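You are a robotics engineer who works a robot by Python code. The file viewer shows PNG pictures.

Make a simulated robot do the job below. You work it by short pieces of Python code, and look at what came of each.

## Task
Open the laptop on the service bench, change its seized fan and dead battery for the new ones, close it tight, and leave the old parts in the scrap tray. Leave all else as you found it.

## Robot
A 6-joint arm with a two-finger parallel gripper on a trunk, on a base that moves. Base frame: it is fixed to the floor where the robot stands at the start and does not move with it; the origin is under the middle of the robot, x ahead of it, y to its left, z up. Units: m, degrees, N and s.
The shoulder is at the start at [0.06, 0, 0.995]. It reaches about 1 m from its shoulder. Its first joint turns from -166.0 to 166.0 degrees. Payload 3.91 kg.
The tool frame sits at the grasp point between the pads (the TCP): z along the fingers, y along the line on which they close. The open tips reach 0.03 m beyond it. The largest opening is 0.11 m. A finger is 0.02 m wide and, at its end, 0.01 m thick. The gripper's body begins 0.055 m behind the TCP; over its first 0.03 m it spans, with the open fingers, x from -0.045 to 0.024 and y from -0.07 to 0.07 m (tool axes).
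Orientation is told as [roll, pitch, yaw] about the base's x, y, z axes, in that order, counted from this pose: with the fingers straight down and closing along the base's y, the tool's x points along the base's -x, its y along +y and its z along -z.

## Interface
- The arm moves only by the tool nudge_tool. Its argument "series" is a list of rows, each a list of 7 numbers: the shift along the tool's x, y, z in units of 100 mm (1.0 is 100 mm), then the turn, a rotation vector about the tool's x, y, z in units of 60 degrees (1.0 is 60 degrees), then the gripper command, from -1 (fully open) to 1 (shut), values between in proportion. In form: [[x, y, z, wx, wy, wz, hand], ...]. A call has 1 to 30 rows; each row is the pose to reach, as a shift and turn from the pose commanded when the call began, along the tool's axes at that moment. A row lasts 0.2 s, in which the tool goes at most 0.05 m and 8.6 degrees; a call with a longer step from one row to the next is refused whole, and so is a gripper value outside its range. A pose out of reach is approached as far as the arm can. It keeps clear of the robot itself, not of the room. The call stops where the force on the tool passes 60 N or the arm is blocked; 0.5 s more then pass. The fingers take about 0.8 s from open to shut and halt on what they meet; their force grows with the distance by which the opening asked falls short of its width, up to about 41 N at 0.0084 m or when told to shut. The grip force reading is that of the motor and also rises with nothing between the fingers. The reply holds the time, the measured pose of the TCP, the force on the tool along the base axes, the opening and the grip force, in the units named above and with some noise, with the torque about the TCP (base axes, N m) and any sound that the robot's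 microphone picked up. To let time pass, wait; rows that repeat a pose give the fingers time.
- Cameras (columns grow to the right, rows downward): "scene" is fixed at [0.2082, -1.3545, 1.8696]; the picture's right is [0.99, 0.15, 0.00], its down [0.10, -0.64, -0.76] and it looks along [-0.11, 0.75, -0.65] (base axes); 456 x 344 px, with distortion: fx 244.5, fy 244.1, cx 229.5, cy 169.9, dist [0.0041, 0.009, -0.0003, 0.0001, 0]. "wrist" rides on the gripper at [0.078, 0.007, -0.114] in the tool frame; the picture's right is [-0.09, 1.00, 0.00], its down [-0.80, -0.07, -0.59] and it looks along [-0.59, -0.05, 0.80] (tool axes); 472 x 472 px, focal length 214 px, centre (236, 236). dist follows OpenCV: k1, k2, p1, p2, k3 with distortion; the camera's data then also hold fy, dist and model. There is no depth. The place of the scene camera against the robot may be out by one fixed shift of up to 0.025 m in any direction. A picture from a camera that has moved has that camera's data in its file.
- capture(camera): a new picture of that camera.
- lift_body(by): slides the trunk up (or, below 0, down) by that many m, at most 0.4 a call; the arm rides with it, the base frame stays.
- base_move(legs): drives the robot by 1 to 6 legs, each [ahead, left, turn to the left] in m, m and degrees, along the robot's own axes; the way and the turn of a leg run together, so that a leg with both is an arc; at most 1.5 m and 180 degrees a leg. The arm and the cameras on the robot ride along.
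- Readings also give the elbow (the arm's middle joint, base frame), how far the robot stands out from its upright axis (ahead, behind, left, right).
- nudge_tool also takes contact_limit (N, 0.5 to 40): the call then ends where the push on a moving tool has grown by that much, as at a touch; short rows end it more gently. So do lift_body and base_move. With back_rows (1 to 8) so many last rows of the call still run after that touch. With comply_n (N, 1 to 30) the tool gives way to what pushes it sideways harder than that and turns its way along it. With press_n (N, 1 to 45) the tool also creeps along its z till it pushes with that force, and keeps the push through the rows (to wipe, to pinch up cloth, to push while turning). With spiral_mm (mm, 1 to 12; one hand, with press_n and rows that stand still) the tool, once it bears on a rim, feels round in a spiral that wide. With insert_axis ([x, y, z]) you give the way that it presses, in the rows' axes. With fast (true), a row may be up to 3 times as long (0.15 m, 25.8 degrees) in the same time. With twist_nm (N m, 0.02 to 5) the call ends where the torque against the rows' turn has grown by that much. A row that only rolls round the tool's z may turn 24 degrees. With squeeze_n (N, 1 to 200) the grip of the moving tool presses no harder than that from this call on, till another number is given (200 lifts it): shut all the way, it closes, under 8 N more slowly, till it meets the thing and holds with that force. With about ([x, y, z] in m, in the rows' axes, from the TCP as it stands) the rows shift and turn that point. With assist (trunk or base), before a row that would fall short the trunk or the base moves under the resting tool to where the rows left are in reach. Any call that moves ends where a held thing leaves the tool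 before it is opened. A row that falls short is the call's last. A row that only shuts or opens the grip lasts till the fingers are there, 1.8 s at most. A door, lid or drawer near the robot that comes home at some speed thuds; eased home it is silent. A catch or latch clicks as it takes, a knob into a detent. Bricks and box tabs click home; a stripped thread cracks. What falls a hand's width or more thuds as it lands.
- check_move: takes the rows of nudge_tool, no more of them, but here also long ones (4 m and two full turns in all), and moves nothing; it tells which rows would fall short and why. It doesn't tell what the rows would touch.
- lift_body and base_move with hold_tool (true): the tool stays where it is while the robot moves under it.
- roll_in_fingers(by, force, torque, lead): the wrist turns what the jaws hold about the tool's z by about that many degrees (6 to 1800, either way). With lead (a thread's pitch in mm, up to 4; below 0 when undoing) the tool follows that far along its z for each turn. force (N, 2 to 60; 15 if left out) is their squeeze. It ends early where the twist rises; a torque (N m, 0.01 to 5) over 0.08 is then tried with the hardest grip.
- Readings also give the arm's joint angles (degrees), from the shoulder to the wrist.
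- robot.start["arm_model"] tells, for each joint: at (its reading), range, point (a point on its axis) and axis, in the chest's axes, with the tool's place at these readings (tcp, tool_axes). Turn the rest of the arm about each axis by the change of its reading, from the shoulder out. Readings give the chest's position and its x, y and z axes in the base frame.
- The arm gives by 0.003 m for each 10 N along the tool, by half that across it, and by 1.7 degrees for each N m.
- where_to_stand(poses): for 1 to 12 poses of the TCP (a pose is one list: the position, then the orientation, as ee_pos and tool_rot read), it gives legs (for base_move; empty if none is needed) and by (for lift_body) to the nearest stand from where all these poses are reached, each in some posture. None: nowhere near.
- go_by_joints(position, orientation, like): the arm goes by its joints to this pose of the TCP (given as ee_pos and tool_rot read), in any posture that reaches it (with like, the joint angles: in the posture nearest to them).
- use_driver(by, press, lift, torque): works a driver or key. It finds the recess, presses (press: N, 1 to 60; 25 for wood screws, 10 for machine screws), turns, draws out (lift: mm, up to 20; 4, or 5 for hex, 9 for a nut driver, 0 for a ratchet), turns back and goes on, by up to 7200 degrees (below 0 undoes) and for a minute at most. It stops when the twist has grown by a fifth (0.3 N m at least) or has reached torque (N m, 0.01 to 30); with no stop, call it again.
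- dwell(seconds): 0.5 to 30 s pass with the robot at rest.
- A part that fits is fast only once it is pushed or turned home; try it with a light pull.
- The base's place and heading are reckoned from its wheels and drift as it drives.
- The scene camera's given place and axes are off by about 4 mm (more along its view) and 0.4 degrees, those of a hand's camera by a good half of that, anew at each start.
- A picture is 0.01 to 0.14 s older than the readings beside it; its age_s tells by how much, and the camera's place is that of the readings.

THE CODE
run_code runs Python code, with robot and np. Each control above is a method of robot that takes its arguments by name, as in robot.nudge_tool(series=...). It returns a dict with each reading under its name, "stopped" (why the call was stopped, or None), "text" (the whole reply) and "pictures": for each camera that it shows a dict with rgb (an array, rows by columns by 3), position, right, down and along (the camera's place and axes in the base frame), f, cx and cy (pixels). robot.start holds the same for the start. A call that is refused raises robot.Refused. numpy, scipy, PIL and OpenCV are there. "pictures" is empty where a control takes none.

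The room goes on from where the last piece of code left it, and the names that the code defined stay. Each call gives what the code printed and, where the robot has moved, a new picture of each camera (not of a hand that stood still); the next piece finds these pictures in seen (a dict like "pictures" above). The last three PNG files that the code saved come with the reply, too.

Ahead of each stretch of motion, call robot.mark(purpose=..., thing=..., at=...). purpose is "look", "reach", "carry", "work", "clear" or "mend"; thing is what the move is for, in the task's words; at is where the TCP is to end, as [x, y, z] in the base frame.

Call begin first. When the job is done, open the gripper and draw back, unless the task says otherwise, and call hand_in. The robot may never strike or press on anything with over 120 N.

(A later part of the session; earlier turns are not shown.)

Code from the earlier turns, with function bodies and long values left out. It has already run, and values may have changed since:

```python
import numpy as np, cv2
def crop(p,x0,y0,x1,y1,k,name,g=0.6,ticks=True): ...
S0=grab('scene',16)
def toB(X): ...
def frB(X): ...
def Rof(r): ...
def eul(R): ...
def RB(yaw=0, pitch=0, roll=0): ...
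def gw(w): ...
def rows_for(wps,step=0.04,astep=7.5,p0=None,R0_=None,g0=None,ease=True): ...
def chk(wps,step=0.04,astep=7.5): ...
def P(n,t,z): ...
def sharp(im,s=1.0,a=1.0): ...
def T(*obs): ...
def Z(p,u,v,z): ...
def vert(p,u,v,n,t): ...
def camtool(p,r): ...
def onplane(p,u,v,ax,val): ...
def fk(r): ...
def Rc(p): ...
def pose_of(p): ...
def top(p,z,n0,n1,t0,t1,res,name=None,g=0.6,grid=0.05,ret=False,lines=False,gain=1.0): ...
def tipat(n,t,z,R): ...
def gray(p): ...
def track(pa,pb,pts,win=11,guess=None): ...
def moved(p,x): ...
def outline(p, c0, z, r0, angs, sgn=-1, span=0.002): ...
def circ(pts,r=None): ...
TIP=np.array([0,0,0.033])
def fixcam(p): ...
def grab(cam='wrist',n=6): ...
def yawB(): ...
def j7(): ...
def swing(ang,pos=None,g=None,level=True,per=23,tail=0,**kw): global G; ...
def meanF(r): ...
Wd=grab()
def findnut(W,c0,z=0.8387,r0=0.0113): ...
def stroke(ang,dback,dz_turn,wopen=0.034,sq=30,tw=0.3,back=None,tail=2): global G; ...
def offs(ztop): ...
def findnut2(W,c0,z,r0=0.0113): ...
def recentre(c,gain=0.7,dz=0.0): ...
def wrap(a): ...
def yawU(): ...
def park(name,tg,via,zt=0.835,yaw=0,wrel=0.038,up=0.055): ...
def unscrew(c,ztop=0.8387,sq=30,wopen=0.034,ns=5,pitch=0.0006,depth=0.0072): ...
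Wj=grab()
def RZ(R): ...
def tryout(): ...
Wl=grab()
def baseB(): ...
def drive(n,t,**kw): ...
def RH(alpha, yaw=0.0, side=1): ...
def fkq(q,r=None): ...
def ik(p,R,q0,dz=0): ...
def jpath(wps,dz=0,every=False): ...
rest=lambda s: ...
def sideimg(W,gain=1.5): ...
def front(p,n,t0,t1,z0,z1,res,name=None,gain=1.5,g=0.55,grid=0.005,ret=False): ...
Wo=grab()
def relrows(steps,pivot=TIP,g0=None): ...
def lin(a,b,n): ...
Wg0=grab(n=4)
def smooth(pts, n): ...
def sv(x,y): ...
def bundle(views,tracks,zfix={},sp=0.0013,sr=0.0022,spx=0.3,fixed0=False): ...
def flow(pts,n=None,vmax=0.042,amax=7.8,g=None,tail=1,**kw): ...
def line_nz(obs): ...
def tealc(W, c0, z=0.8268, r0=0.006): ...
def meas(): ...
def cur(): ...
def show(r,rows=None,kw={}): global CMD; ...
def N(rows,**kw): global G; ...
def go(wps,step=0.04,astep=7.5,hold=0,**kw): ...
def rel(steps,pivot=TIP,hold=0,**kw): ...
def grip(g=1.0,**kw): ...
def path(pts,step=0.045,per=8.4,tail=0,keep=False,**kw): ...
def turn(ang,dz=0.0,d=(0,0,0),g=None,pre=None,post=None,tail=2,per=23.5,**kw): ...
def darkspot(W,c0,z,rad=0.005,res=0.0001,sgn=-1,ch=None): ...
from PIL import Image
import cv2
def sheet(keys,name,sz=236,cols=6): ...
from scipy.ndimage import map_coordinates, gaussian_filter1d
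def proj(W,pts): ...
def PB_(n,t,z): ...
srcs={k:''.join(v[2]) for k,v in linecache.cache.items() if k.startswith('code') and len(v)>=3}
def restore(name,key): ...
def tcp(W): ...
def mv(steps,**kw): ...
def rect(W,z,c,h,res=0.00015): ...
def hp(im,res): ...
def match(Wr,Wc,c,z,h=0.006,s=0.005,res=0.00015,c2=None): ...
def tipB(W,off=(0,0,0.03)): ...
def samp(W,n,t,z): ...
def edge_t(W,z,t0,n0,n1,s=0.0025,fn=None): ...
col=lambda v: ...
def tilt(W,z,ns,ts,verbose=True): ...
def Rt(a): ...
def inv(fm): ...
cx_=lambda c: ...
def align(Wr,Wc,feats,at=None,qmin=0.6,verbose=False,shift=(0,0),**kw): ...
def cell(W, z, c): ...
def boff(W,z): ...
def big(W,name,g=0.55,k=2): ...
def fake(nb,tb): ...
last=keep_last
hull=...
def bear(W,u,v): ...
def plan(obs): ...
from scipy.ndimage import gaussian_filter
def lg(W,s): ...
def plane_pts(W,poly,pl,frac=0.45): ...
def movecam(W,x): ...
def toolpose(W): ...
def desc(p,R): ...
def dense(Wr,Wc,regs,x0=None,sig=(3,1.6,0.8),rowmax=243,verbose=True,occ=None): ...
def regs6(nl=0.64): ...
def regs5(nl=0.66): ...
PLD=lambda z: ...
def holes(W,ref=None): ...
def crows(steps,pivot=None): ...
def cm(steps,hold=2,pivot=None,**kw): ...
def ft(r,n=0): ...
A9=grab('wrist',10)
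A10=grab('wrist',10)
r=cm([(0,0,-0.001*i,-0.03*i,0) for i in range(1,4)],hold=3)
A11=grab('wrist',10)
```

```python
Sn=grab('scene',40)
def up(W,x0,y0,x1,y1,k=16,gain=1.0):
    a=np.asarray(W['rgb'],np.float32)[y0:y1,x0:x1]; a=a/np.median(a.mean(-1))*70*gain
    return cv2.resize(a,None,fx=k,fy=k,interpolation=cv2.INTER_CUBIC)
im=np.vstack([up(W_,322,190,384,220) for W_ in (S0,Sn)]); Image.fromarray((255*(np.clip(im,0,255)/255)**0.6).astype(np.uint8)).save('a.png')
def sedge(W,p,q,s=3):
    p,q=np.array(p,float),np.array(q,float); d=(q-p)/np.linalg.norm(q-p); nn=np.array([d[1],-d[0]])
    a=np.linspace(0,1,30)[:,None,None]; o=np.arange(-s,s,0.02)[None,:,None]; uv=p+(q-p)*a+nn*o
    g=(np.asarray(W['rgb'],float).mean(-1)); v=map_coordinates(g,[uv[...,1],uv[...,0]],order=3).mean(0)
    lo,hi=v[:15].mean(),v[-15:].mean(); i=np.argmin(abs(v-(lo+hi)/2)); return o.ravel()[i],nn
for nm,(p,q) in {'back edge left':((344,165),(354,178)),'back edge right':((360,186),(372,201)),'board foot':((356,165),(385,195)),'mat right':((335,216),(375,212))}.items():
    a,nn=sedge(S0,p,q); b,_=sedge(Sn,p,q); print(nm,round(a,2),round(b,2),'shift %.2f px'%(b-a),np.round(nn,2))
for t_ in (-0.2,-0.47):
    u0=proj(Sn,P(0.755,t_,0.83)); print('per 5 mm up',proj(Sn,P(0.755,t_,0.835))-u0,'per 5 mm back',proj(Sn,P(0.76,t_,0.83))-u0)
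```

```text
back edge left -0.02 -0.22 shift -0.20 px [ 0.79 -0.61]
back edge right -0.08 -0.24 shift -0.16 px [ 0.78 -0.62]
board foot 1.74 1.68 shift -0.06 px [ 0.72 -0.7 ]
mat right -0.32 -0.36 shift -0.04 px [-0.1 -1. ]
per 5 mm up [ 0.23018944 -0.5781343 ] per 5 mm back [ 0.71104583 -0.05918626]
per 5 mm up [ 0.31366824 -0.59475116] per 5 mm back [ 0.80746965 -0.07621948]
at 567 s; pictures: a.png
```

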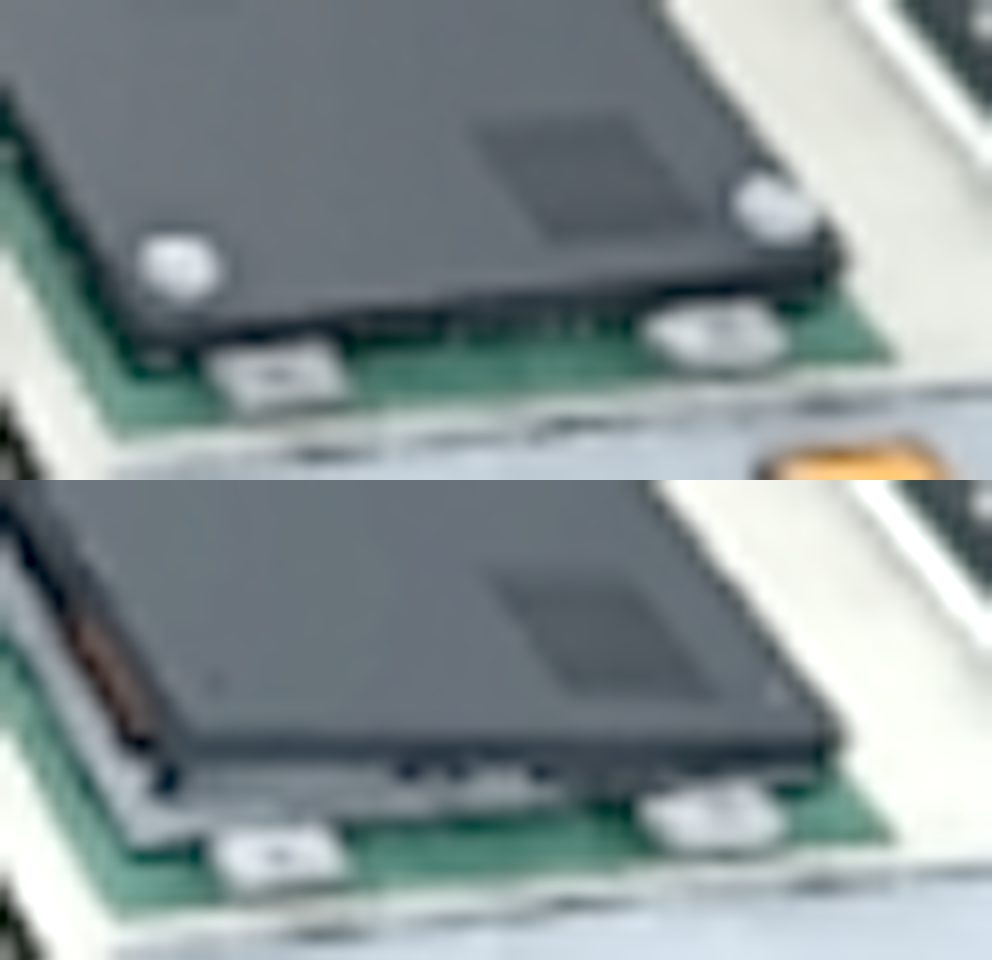

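```python
print('bench edge',Z(Wg0,440,0,0.797),Z(Wg0,362,246,0.797),'deck edge',Z(Wg0,326,0,0.8103),Z(Wg0,302,246,0.8103))
robot.mark(purpose='work',thing='laptop cover',at=list(P(0.493,-0.34,0.8445)))
pv=[0,0.003,0.26]
steps=[(-0.0003*min(i,3)/3,0,0.0008*min(i,3)/3,-0.2*min(i,3)/3,-4.1*i/8) for i in range(1,9)]
r=cm(steps,pivot=pv,hold=2); ft(r)
A12=grab('wrist',8); big(A12,'a.png')
front(A12,0.497,-0.43,-0.31,0.79,0.87,0.0001,'b.png')
```

```text
bench edge [ 0.45725117 -0.42699545  0.797     ] [ 0.45466605 -0.34333988  0.797     ] deck edge [ 0.49750644 -0.43587121  0.8103    ] [ 0.49083575 -0.3164864   0.8103    ]
t 569.4 B [ 0.4917 -0.3375  0.8446] tip [ 0.5246 -0.337   0.8426] alpha 3.5 yaw 0.9 roll -0.0 F [-0.1 -0.3 -1.1] T [ 0.02 -0.12 -0.09] w 0.0192 gf 41.0 stop 
   back load L 0.90 R 0.79 N
at 569 s; pictures: scene, wrist, a.png, b.png
```

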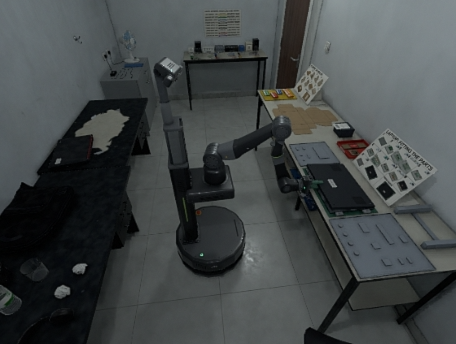

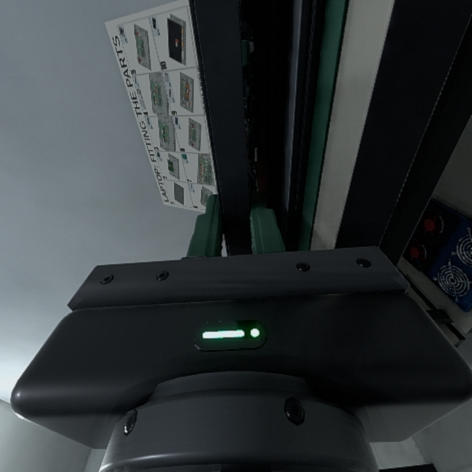

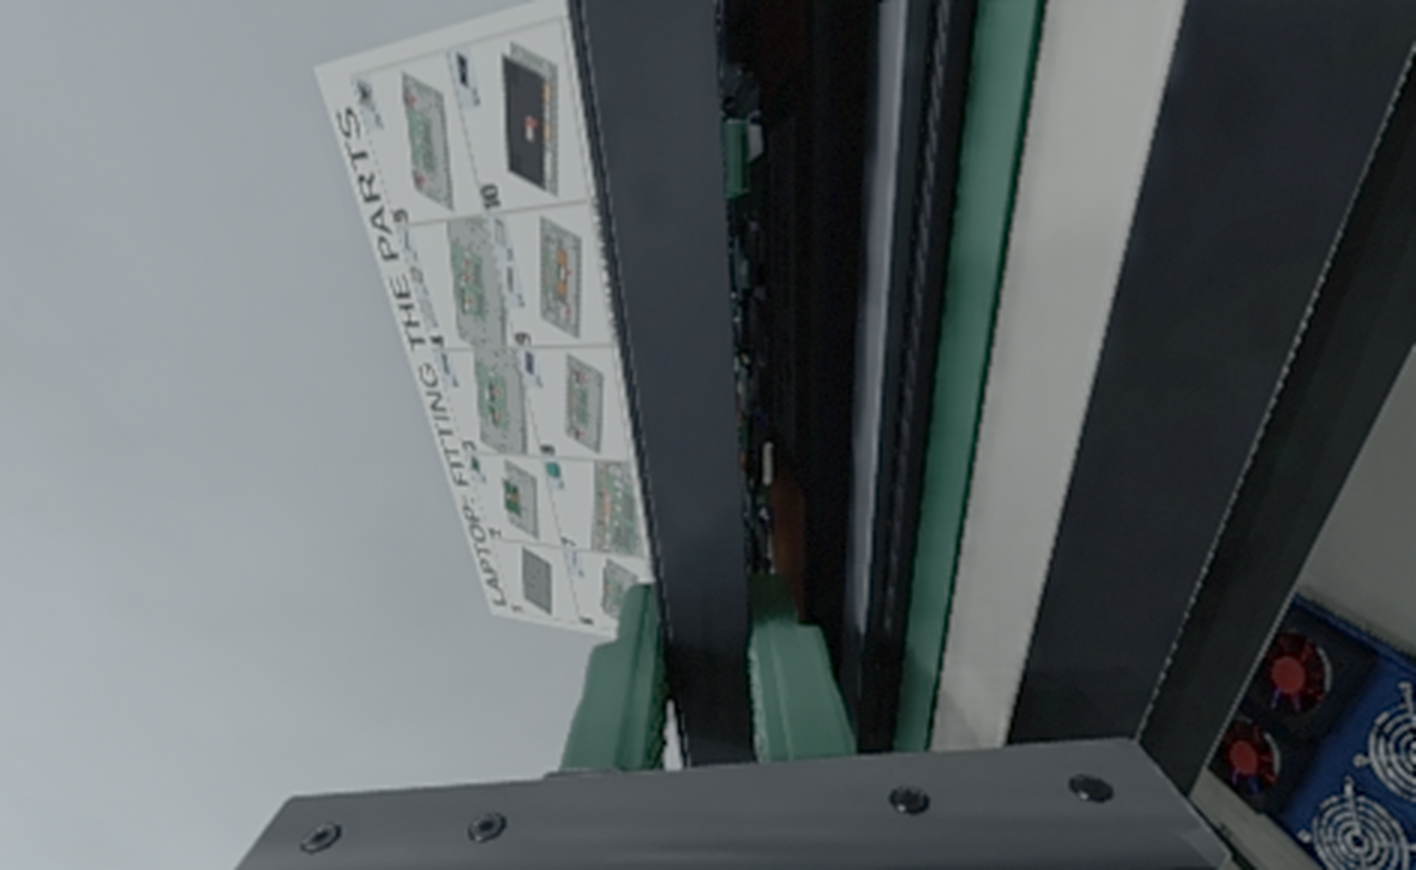

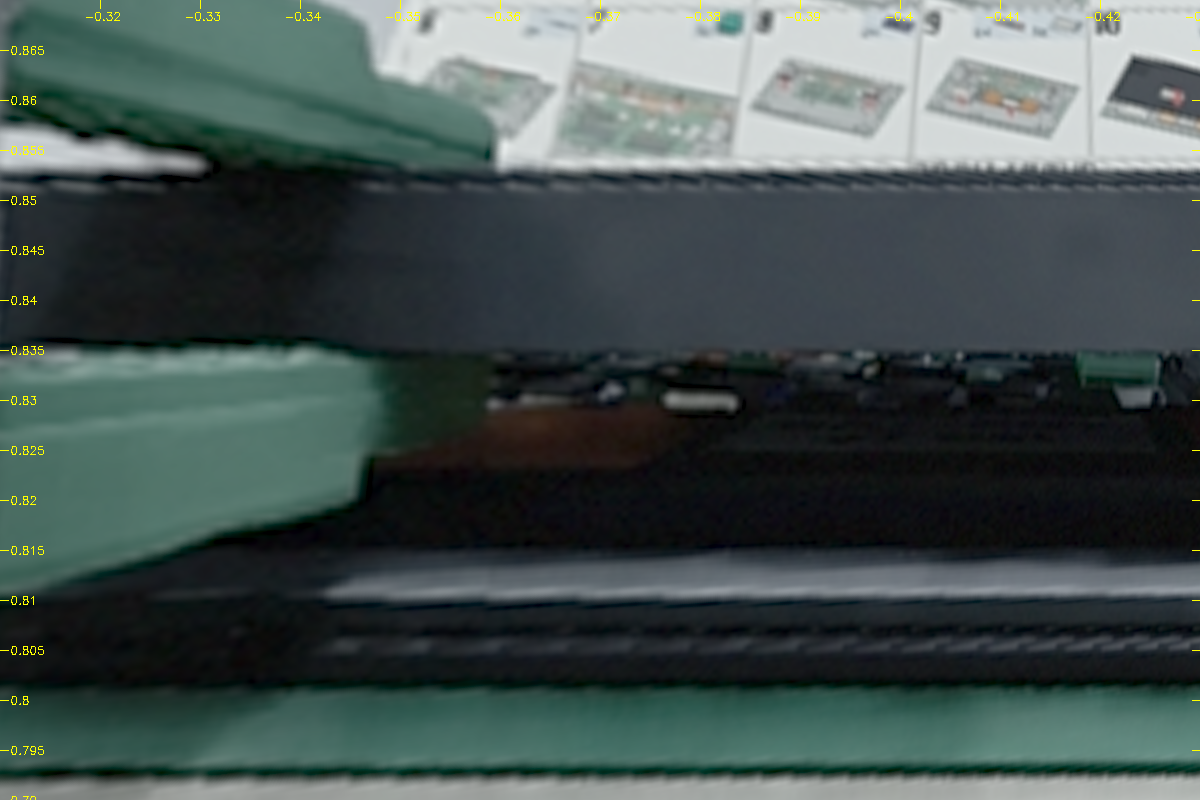

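```python
g_=gw(0.025)
r=cm([(0,0,0.0003,0,0,g_),(0,0,0.0003,0,0,g_),(0,0,0.0003,0,0,g_),(-0.003,0,0.0003,0,0),(-0.007,0,0.0002,0,0),(-0.011,0,0,0,0),(-0.014,0,-0.0005,0,0),(-0.016,0,-0.0015,0,0)],pivot=TIP,hold=1)
A13=grab('wrist',6); S1=grab('scene',20)
r=cm([(0,0,-0.0015*i,0,0) for i in range(1,9)],pivot=TIP,hold=0,contact_limit=2.5); print(r['stopped'])
A14=grab('wrist',8); S2=grab('scene',30)
front(A13,0.497,-0.43,-0.31,0.79,0.87,0.00013,'a.png'); front(A14,0.497,-0.43,-0.31,0.79,0.87,0.00013,'b.png')
for S_ in (S1,S2):
    print([round(sedge(S_,p,q)[0]-sedge(S0,p,q)[0],2) for p,q in (((344,165),(354,178)),((360,186),(372,201)))])
```

```text
t 571.8 B [ 0.4763 -0.3385  0.8434] tip [ 0.5092 -0.338   0.841 ] alpha 4.1 yaw 0.9 roll -0.2 F [ 0.1  0.1 -1.1] T [-0.02  0.02 -0.01] w 0.0249 gf 1.0 stop 
t 573.9 B [ 0.4767 -0.3369  0.8351] tip [ 0.5096 -0.3364  0.8328] alpha 4.0 yaw 0.9 roll 0.0 F [ 0.1 -1.6  1.1] T [-0.06 -0.06  0.  ] w 0.025 gf 0.0 stop stopped in row 8: the force on the tool changed by as much a
stopped in row 8: the force on the tool changed by as much as was asked; the commanded pose now lies on the row's line, as far along as the tool got
[np.float64(-0.22), np.float64(-0.32)]
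[np.float64(-0.18), np.float64(-0.3)]
at 574 s; pictures: scene, wrist, a.png, b.png
```

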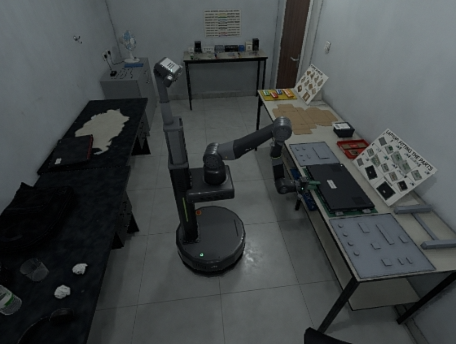

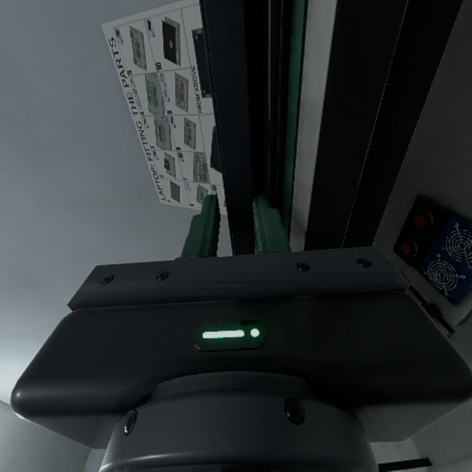

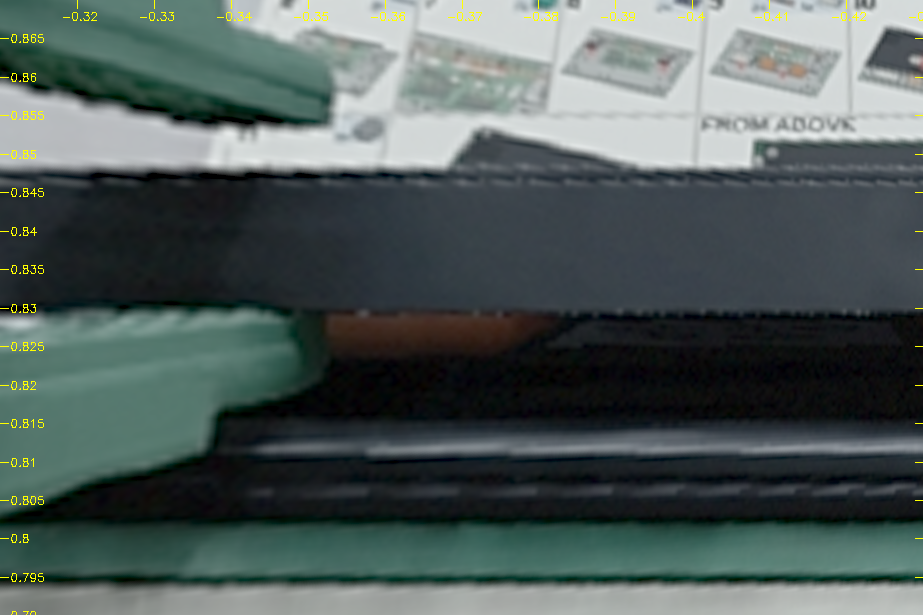

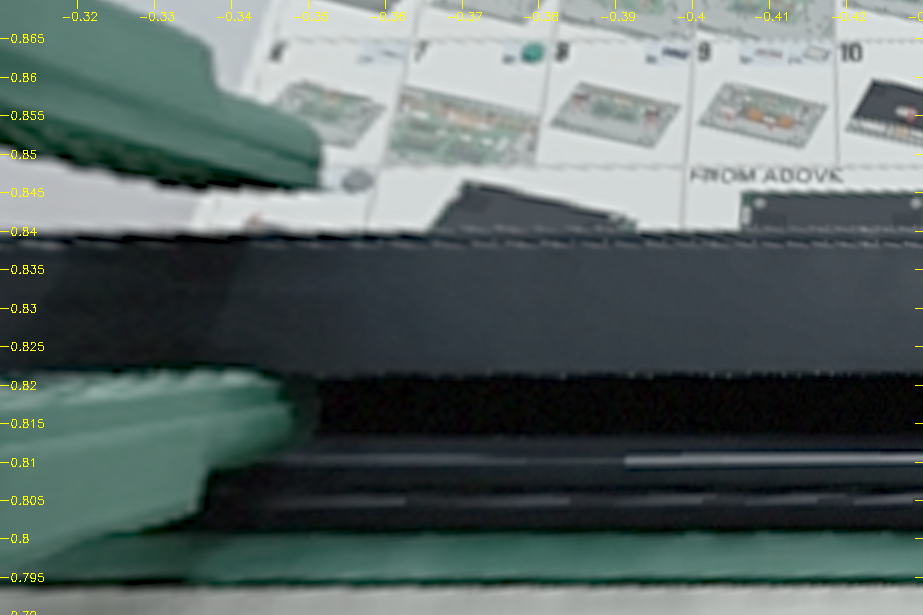

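```python
robot.mark(purpose='clear',thing='laptop cover',at=list(P(0.44,-0.338,0.838)))
r=cm([(-0.001,-0.0005,0.0009,0,0),(-0.003,-0.001,0.001,0,0),(-0.0055,-0.0012,0.001,0,0),(-0.008,-0.0012,0.001,0,0),(-0.010,-0.0012,0.0008,0,0),(-0.0115,-0.0012,0.0006,0,0),(-0.013,-0.0012,0.0004,0,0),(-0.0145,-0.0012,0.0004,0,0),(-0.017,-0.0012,0.0004,0,0),(-0.022,-0.0012,0.001,0,0),(-0.03,-0.0012,0.002,0,0)],pivot=TIP,hold=1)
A15=grab('wrist',10); S3=grab('scene',30)
front(A15,0.497,-0.44,-0.30,0.79,0.85,0.00012,'a.png')
im=np.vstack([up(W_,296,160,384,220,k=9) for W_ in (S0,S3)]); Image.fromarray((255*(np.clip(im,0,255)/255)**0.6).astype(np.uint8)).save('b.png')
front(Wo,0.497,-0.44,-0.30,0.79,0.85,0.00012,'c.png')
print([round(sedge(S3,p,q)[0]-sedge(S0,p,q)[0],2) for p,q in (((344,165),(354,178)),((360,186),(372,201)))])
```

```text
t 577.3 B [ 0.4465 -0.3381  0.8356] tip [ 0.4794 -0.3376  0.8331] alpha 4.2 yaw 0.9 roll -0.1 F [ 0.8 -0.  -0.8] T [ 0.01 -0.01  0.  ] w 0.025 gf 0.0 stop 
      off the commanded pose by [-0.2 -0.1 -1.5] mm
[np.float64(-0.16), np.float64(-0.22)]
at 577 s; pictures: scene, wrist, a.png, b.png, c.png
```

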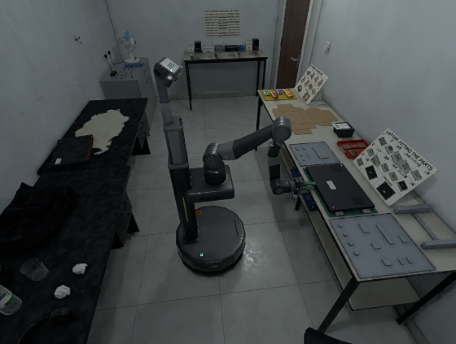

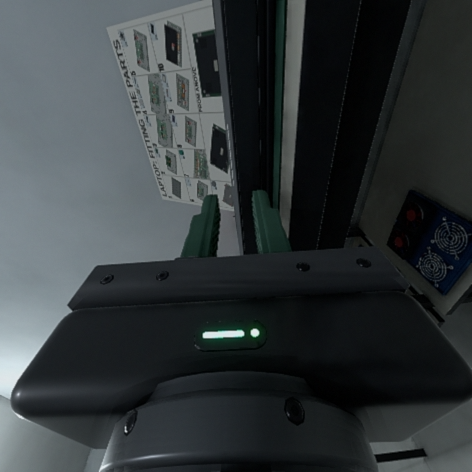

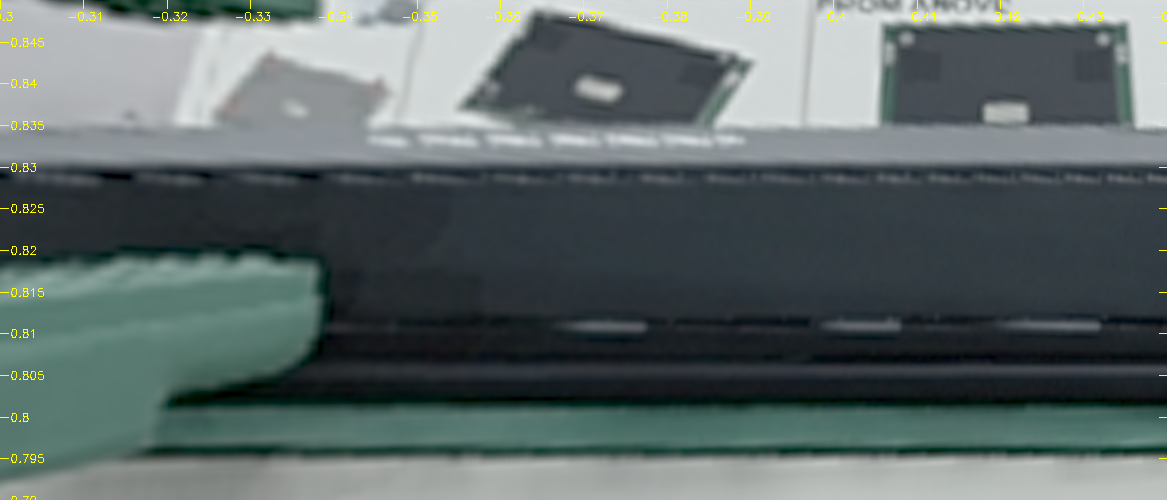

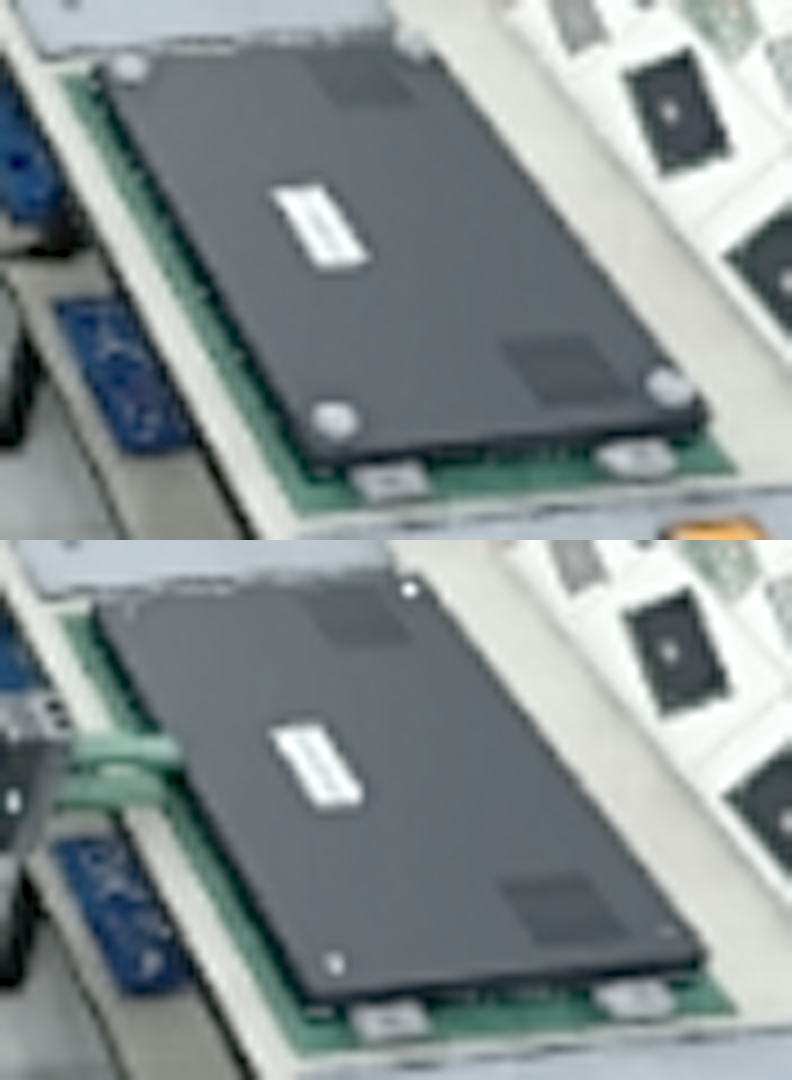

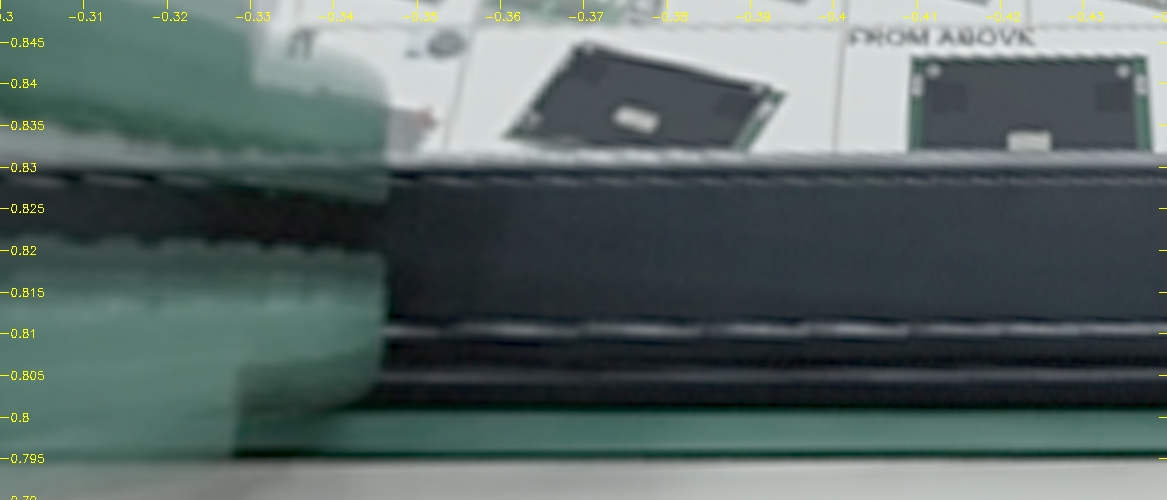

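```python
print(srcs['code66'][:1500]); print(srcs['code67'][:1800])
crop(Wd,170,130,300,260,6,'a.png'); crop(Wl,170,130,300,260,6,'b.png'); crop(Wj,170,130,300,260,6,'c.png')
```

```text
at 577 s; pictures: a.png, b.png, c.png
```

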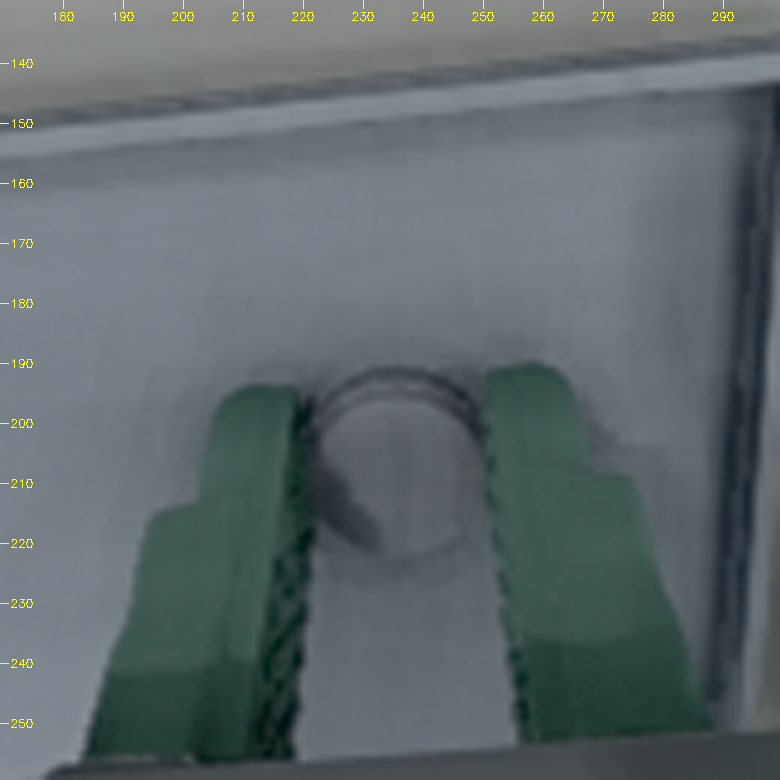

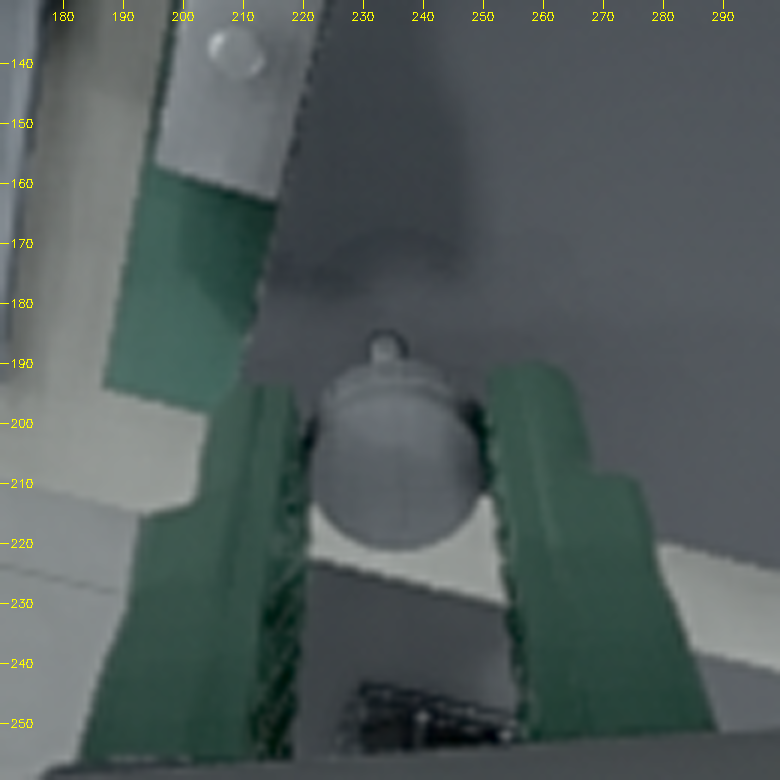

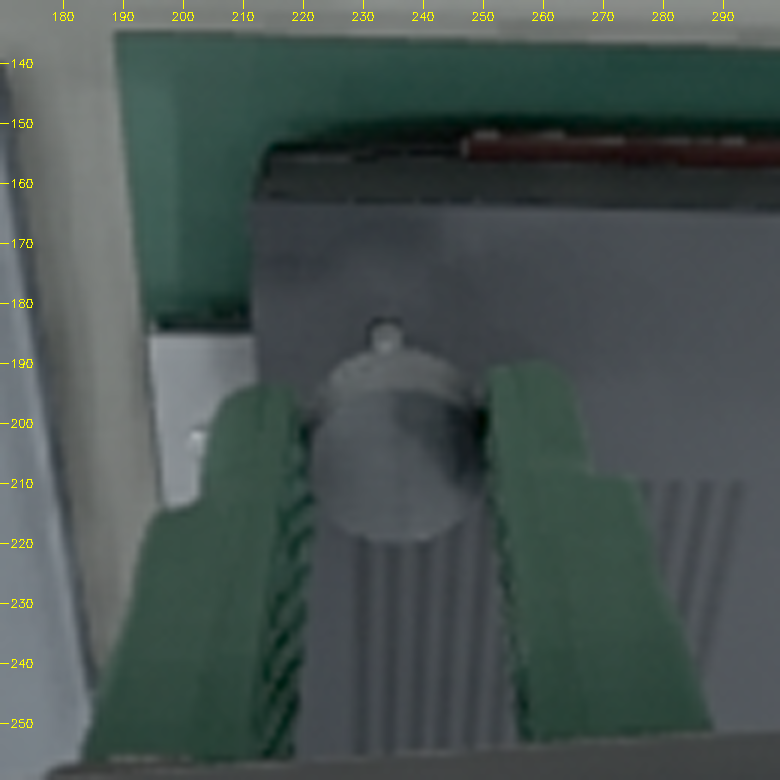

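```python
CMD=meas()
NBs=np.array([0.11,-0.39]); b=baseB()[0]
robot.mark(purpose='reach',thing='front right cover nut',at=list(P(0.524,-0.62,0.835)))
mp,mR=P(0.405,-0.345,0.90),RH(15,0.5,-1)
tp=P(0.524-(NBs[0]-b[0]),-0.62-(NBs[1]-b[1]),0.925); tR=RB(135,0)
qm,e1=ik(mp,mR,np.array(last['joint angles'])); qt,e2=ik(tp,tR,[25,25,0,105,0,55,-158]); print(np.round(qm),np.round(qt),e1,e2)
ok=True
for a in np.linspace(0,1,21):
    p,R=fkq(qm+(qt-qm)*a); Hh=np.array([toB(p+R@h) for h in hull]); near=Hh[Hh[:,0]>0.43]
    if len(near) and near[:,2].min()<0.845: ok=False; print('close',a,np.round(near[near[:,2].argmin()],3))
    if int(a*20)%4==0: print(np.round(toB(p),3),end=' ')
if ok and abs(qt[6])<168:
    r=go([(P(0.425,-0.34,0.855),RH(7,0.7,-1),gw(0.036),0.02),(mp,mR,None,0.025)])
    r=show(robot.go_by_joints(position=[float(x) for x in tp],orientation=[float(x) for x in eul(tR)],like=[float(x) for x in qt]))
    r=drive(*NBs); print(last['joint angles'])
    U1=grab('wrist',10); top(U1,0.809,0.46,0.62,-0.72,-0.47,0.00025,'a.png',grid=0.02,gain=1.3)
```

```text
[ 21.  50.   0. 115. -21. -61. -85.] [  27.   29.    0.   99.   -0.   51. -159.] 2.868386877682018e-12 8.182901637488058e-11
[ 0.405 -0.345  0.9  ] [ 0.395 -0.384  0.881] [ 0.368 -0.413  0.872] [ 0.328 -0.427  0.876] [ 0.282 -0.424  0.893] [ 0.234 -0.406  0.925] t 578.7 B [ 0.4053 -0.3447  0.8989] tip [ 0.4371 -0.3445  0.8904] alpha 14.9 yaw 0.4 roll -0.1 F [-0.3 -0.   0.1] T [-0.   -0.01 -0.02] w 0.036 gf 0.1 stop 
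t 581.9 B [ 0.2334 -0.4067  0.9253] rotB [0.3, -0.1, 134.9] F [-0.5  0.2  0.5] T [0.01 0.02 0.  ] w 0.036 gf 0.1 stop 
t 584.2 B [ 0.5167 -0.6247  0.9262] rotB [0.2, -0.1, 134.9] F [ 0.6  0.9 -0.3] T [-0.03  0.02  0.  ] w 0.036 gf 0.1 stop 
base (array([ 0.10283725, -0.39722802]), np.float64(2.4499999999999993))
[26.8, 29.4, 0.0, 99.1, -0.2, 51.7, -159.0]
at 584 s; pictures: scene, wrist, a.png
```

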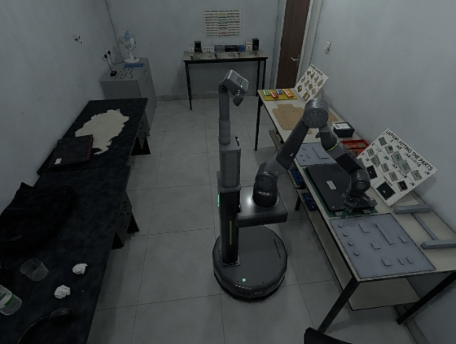

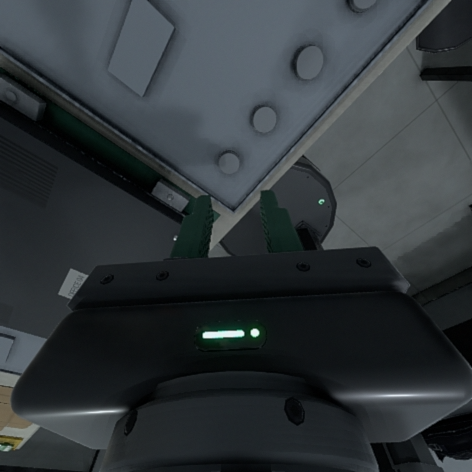

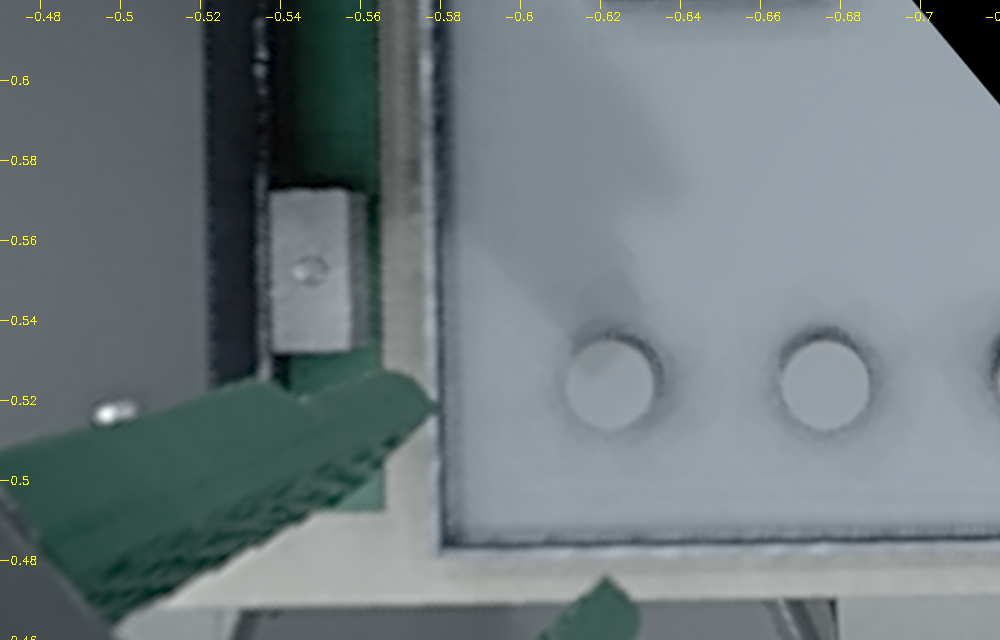

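```python
CMD=meas()
NUTS=[findnut(U1,c,0.809)[0] for c in ((0.524,-0.6225),(0.524,-0.6765))]; print(NUTS)
c=NUTS[0]
r=path([(P(c[0],c[1],0.875),0,None,0.02),(P(c[0],c[1],0.860),0,None,0.008),(P(c[0],c[1],0.849),0,None,0.004)],tail=1)
U2=grab('wrist',10); c,e=findnut(U2,c,0.809); print(c,e,tipB(U2))
top(U2,0.809,c[0]-0.025,c[0]+0.025,c[1]-0.025,c[1]+0.025,0.00007,'a.png',grid=0.01,gain=1.6)
```

```text
[array([ 0.52415867, -0.62270401]), array([ 0.52406597, -0.67677668])]
t 586.1 B [ 0.5261 -0.6257  0.8475] rotB [-0.1, 0.1, 134.9] F [-0.4  0.   0.3] T [-0.01  0.    0.02] w 0.036 gf 0.0 stop 
      off the commanded pose by [ 1.2 -1.8 -0.9] mm
[ 0.5277157  -0.62369122] 0.000680630279257562 [ 0.5262039  -0.62564595  0.81753042]
at 586 s; pictures: scene, wrist, a.png
```

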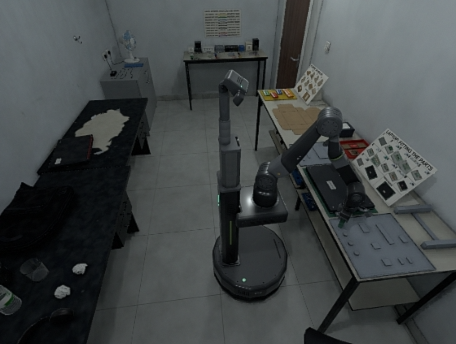

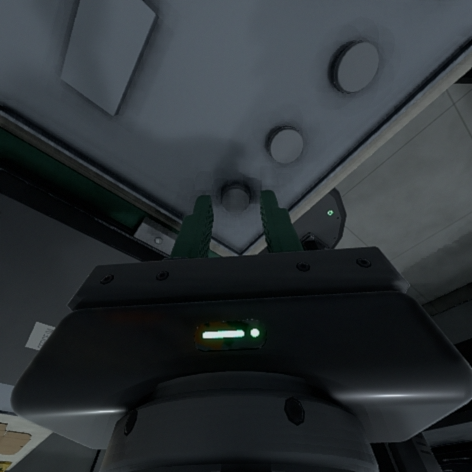

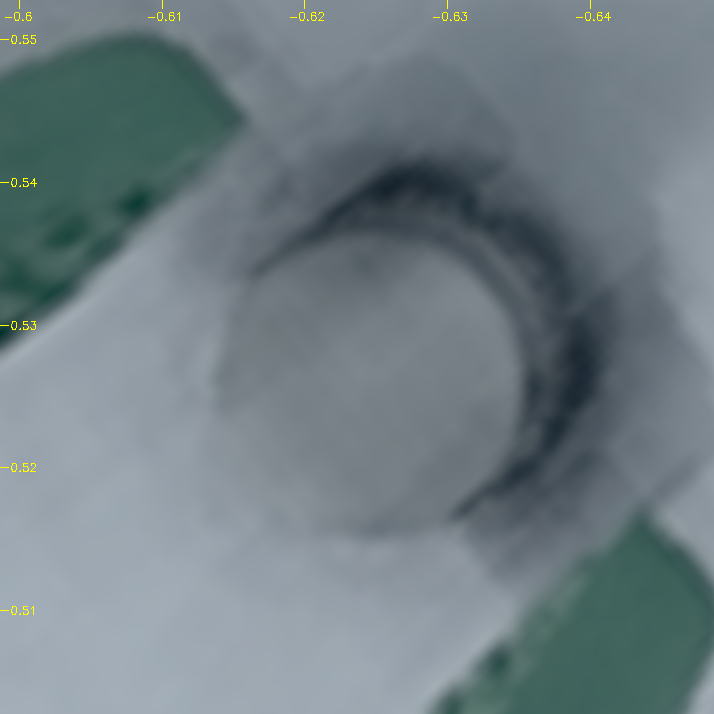

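```python
def ring(W,c0,z,r0=0.0108,s=0.002,angs=None,ret=False):
    yaw=tcp(W)[1][2]; a=np.radians(yaw+180+(np.arange(-180,180,6) if angs is None else angs))
    g=gaussian_filter(np.log(np.asarray(W['rgb'],float).mean(-1)+8),0.3)
    def val(c,r):
        uv=proj(W,PB_(c[...,0,None]+r*np.cos(a),c[...,1,None]+r*np.sin(a),z))-.5
        return map_coordinates(g,[uv[...,1],uv[...,0]],order=3,mode='nearest')
    k=np.arange(-s,s+1e-9,0.0001); C_=np.stack(np.meshgrid(c0[0]+k,c0[1]+k,indexing='ij'),-1)
    dlt=val(C_,r0-0.0004)-val(C_,r0+0.0004); near=np.cos(a-np.radians(yaw+180))>0.2
    sc=np.where(near,np.tanh(dlt/0.08),np.tanh(abs(dlt)/0.08)).mean(-1)
    i,j=np.unravel_index(gaussian_filter(sc,1).argmax(),sc.shape); return C_[i,j],round(float(sc[i,j]),2)
c,q=ring(U2,(0.5259,-0.6246),0.809); print(c,q)
ZG=0.836
def pick(c,W):
    d=c-tipB(W)[:2]; dz=ZG-tcp(W)[0][2]
    r=mv([(d[0]*0.8,d[1]*0.8,-0.003,0,None,0.002),(d[0]*0.8,d[1]*0.8,dz,0,None,0.0025)],tail=1,contact_limit=3)
    W1=grab('wrist',8); c1,q=ring(W1,c,0.809); print('   nut off the axis',np.round((c1-tipB(W1)[:2])*1000,2),q,'z',tcp(W1)[0][2].round(4))
    return W1
U3=pick(c,U2)
top(U3,0.809,c[0]-0.025,c[0]+0.025,c[1]-0.025,c[1]+0.025,0.00007,'a.png',grid=0.01,gain=1.6)
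```

```text
[ 0.5257 -0.6243] 0.85
t 587.7 B [ 0.526  -0.6238  0.8358] rotB [-0.0, -0.0, 134.9] F [0.8 1.8 0.1] T [-0.01 -0.03  0.03] w 0.036 gf 0.0 stop 
      off the commanded pose by [ 1.5 -1.  -1.1] mm
   nut off the axis [-0.31 -0.21] 0.93 z 0.8358
at 588 s; pictures: scene, wrist, a.png
```

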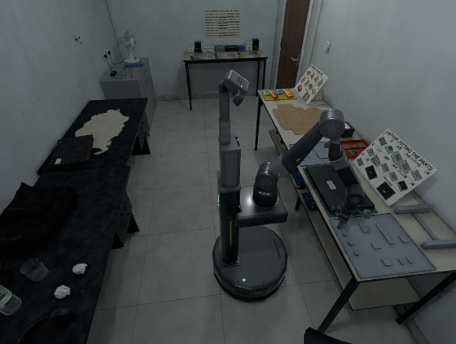

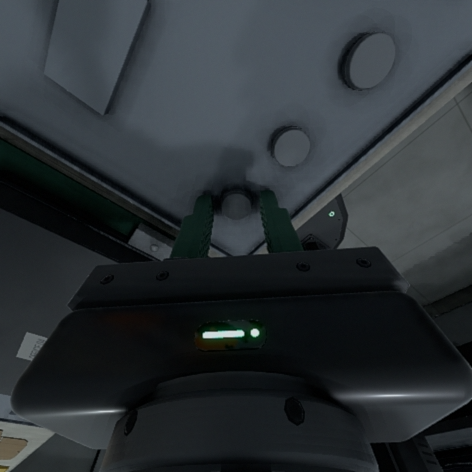

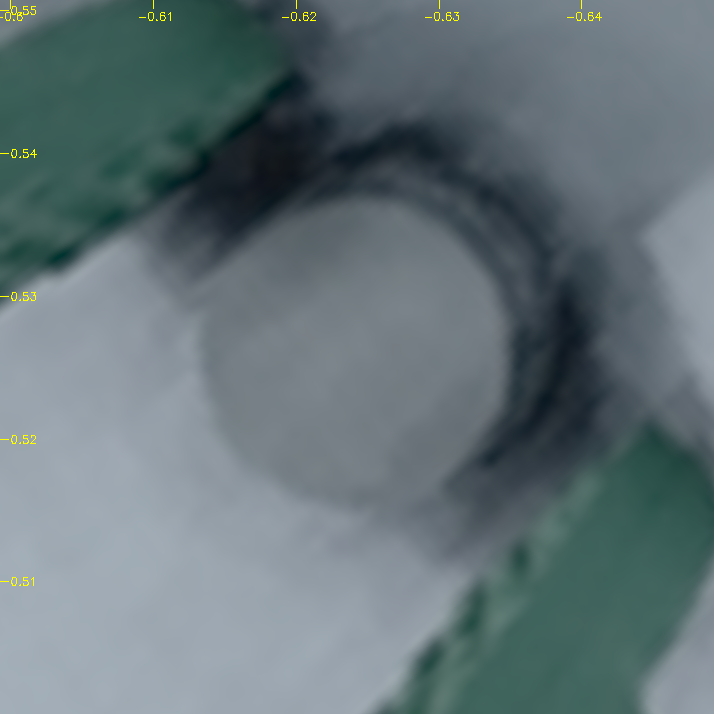

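```python
r=grip(1.0,squeeze_n=30)
U4=grab('wrist',8); print('in hand',np.round((ring(U4,c,0.809)[0]-tipB(U4)[:2])*1000,2))
def yawfor(n,t,j=-162):
    q,e=ik(P(n,t,0.88),RB(yawB(),0),np.array(last['joint angles'])); return yawU()+(q[6]-j)
STUD={'FR':np.array([0.5235,-0.519])}
s_=STUD['FR']; yw_=yawfor(*s_); print(yw_)
robot.mark(purpose='carry',thing='front right cover nut',at=list(P(*s_,0.868)))
p=toB(cur()[0])
r=flow([((p[0],p[1]+0.002,0.86),yawU()),((0.524,-0.585,0.897),yawU()+0.5*(yw_-yawU())),((s_[0],s_[1]-0.004,0.901),yw_)],tail=0)
r=path([(P(*s_,0.894),0,None,0.003)],tail=1)
U5=grab('wrist',10); print(tcp(U5),tipB(U5),j7())
top(U5,0.830,s_[0]-0.035,s_[0]+0.055,s_[1]-0.05,s_[1]+0.03,0.0001,'a.png',grid=0.01,gain=1.8)
crop(U5,205,165,265,230,14,'b.png')
```

```text
t 589.1 B [ 0.526  -0.6221  0.8356] rotB [-0.0, -0.2, 134.9] F [0.2 0.  0. ] T [-0.03  0.01 -0.04] w 0.0221 gf 24.3 stop 
in hand [-1.02 -0.32]
152.95575984420827
t 590.6 B [ 0.5227 -0.5258  0.9004] rotB [0.3, 0.1, 153.0] F [-0.7 -0.   0. ] T [-0.02 -0.02 -0.04] w 0.0221 gf 24.5 stop 
      off the commanded pose by [-0.8 -2.8 -0.6] mm
t 591.4 B [ 0.5235 -0.5193  0.8935] rotB [0.3, 0.1, 152.9] F [-0.4 -0.7  0.1] T [-0.    0.03  0.03] w 0.0221 gf 24.0 stop 
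(array([ 0.52352716, -0.51934637,  0.89346643]), array([2.7000e-01, 8.0000e-02, 1.5291e+02])) [ 0.52349867 -0.51949023  0.86346679] -161.9
at 591 s; pictures: scene, wrist, a.png, b.png
```

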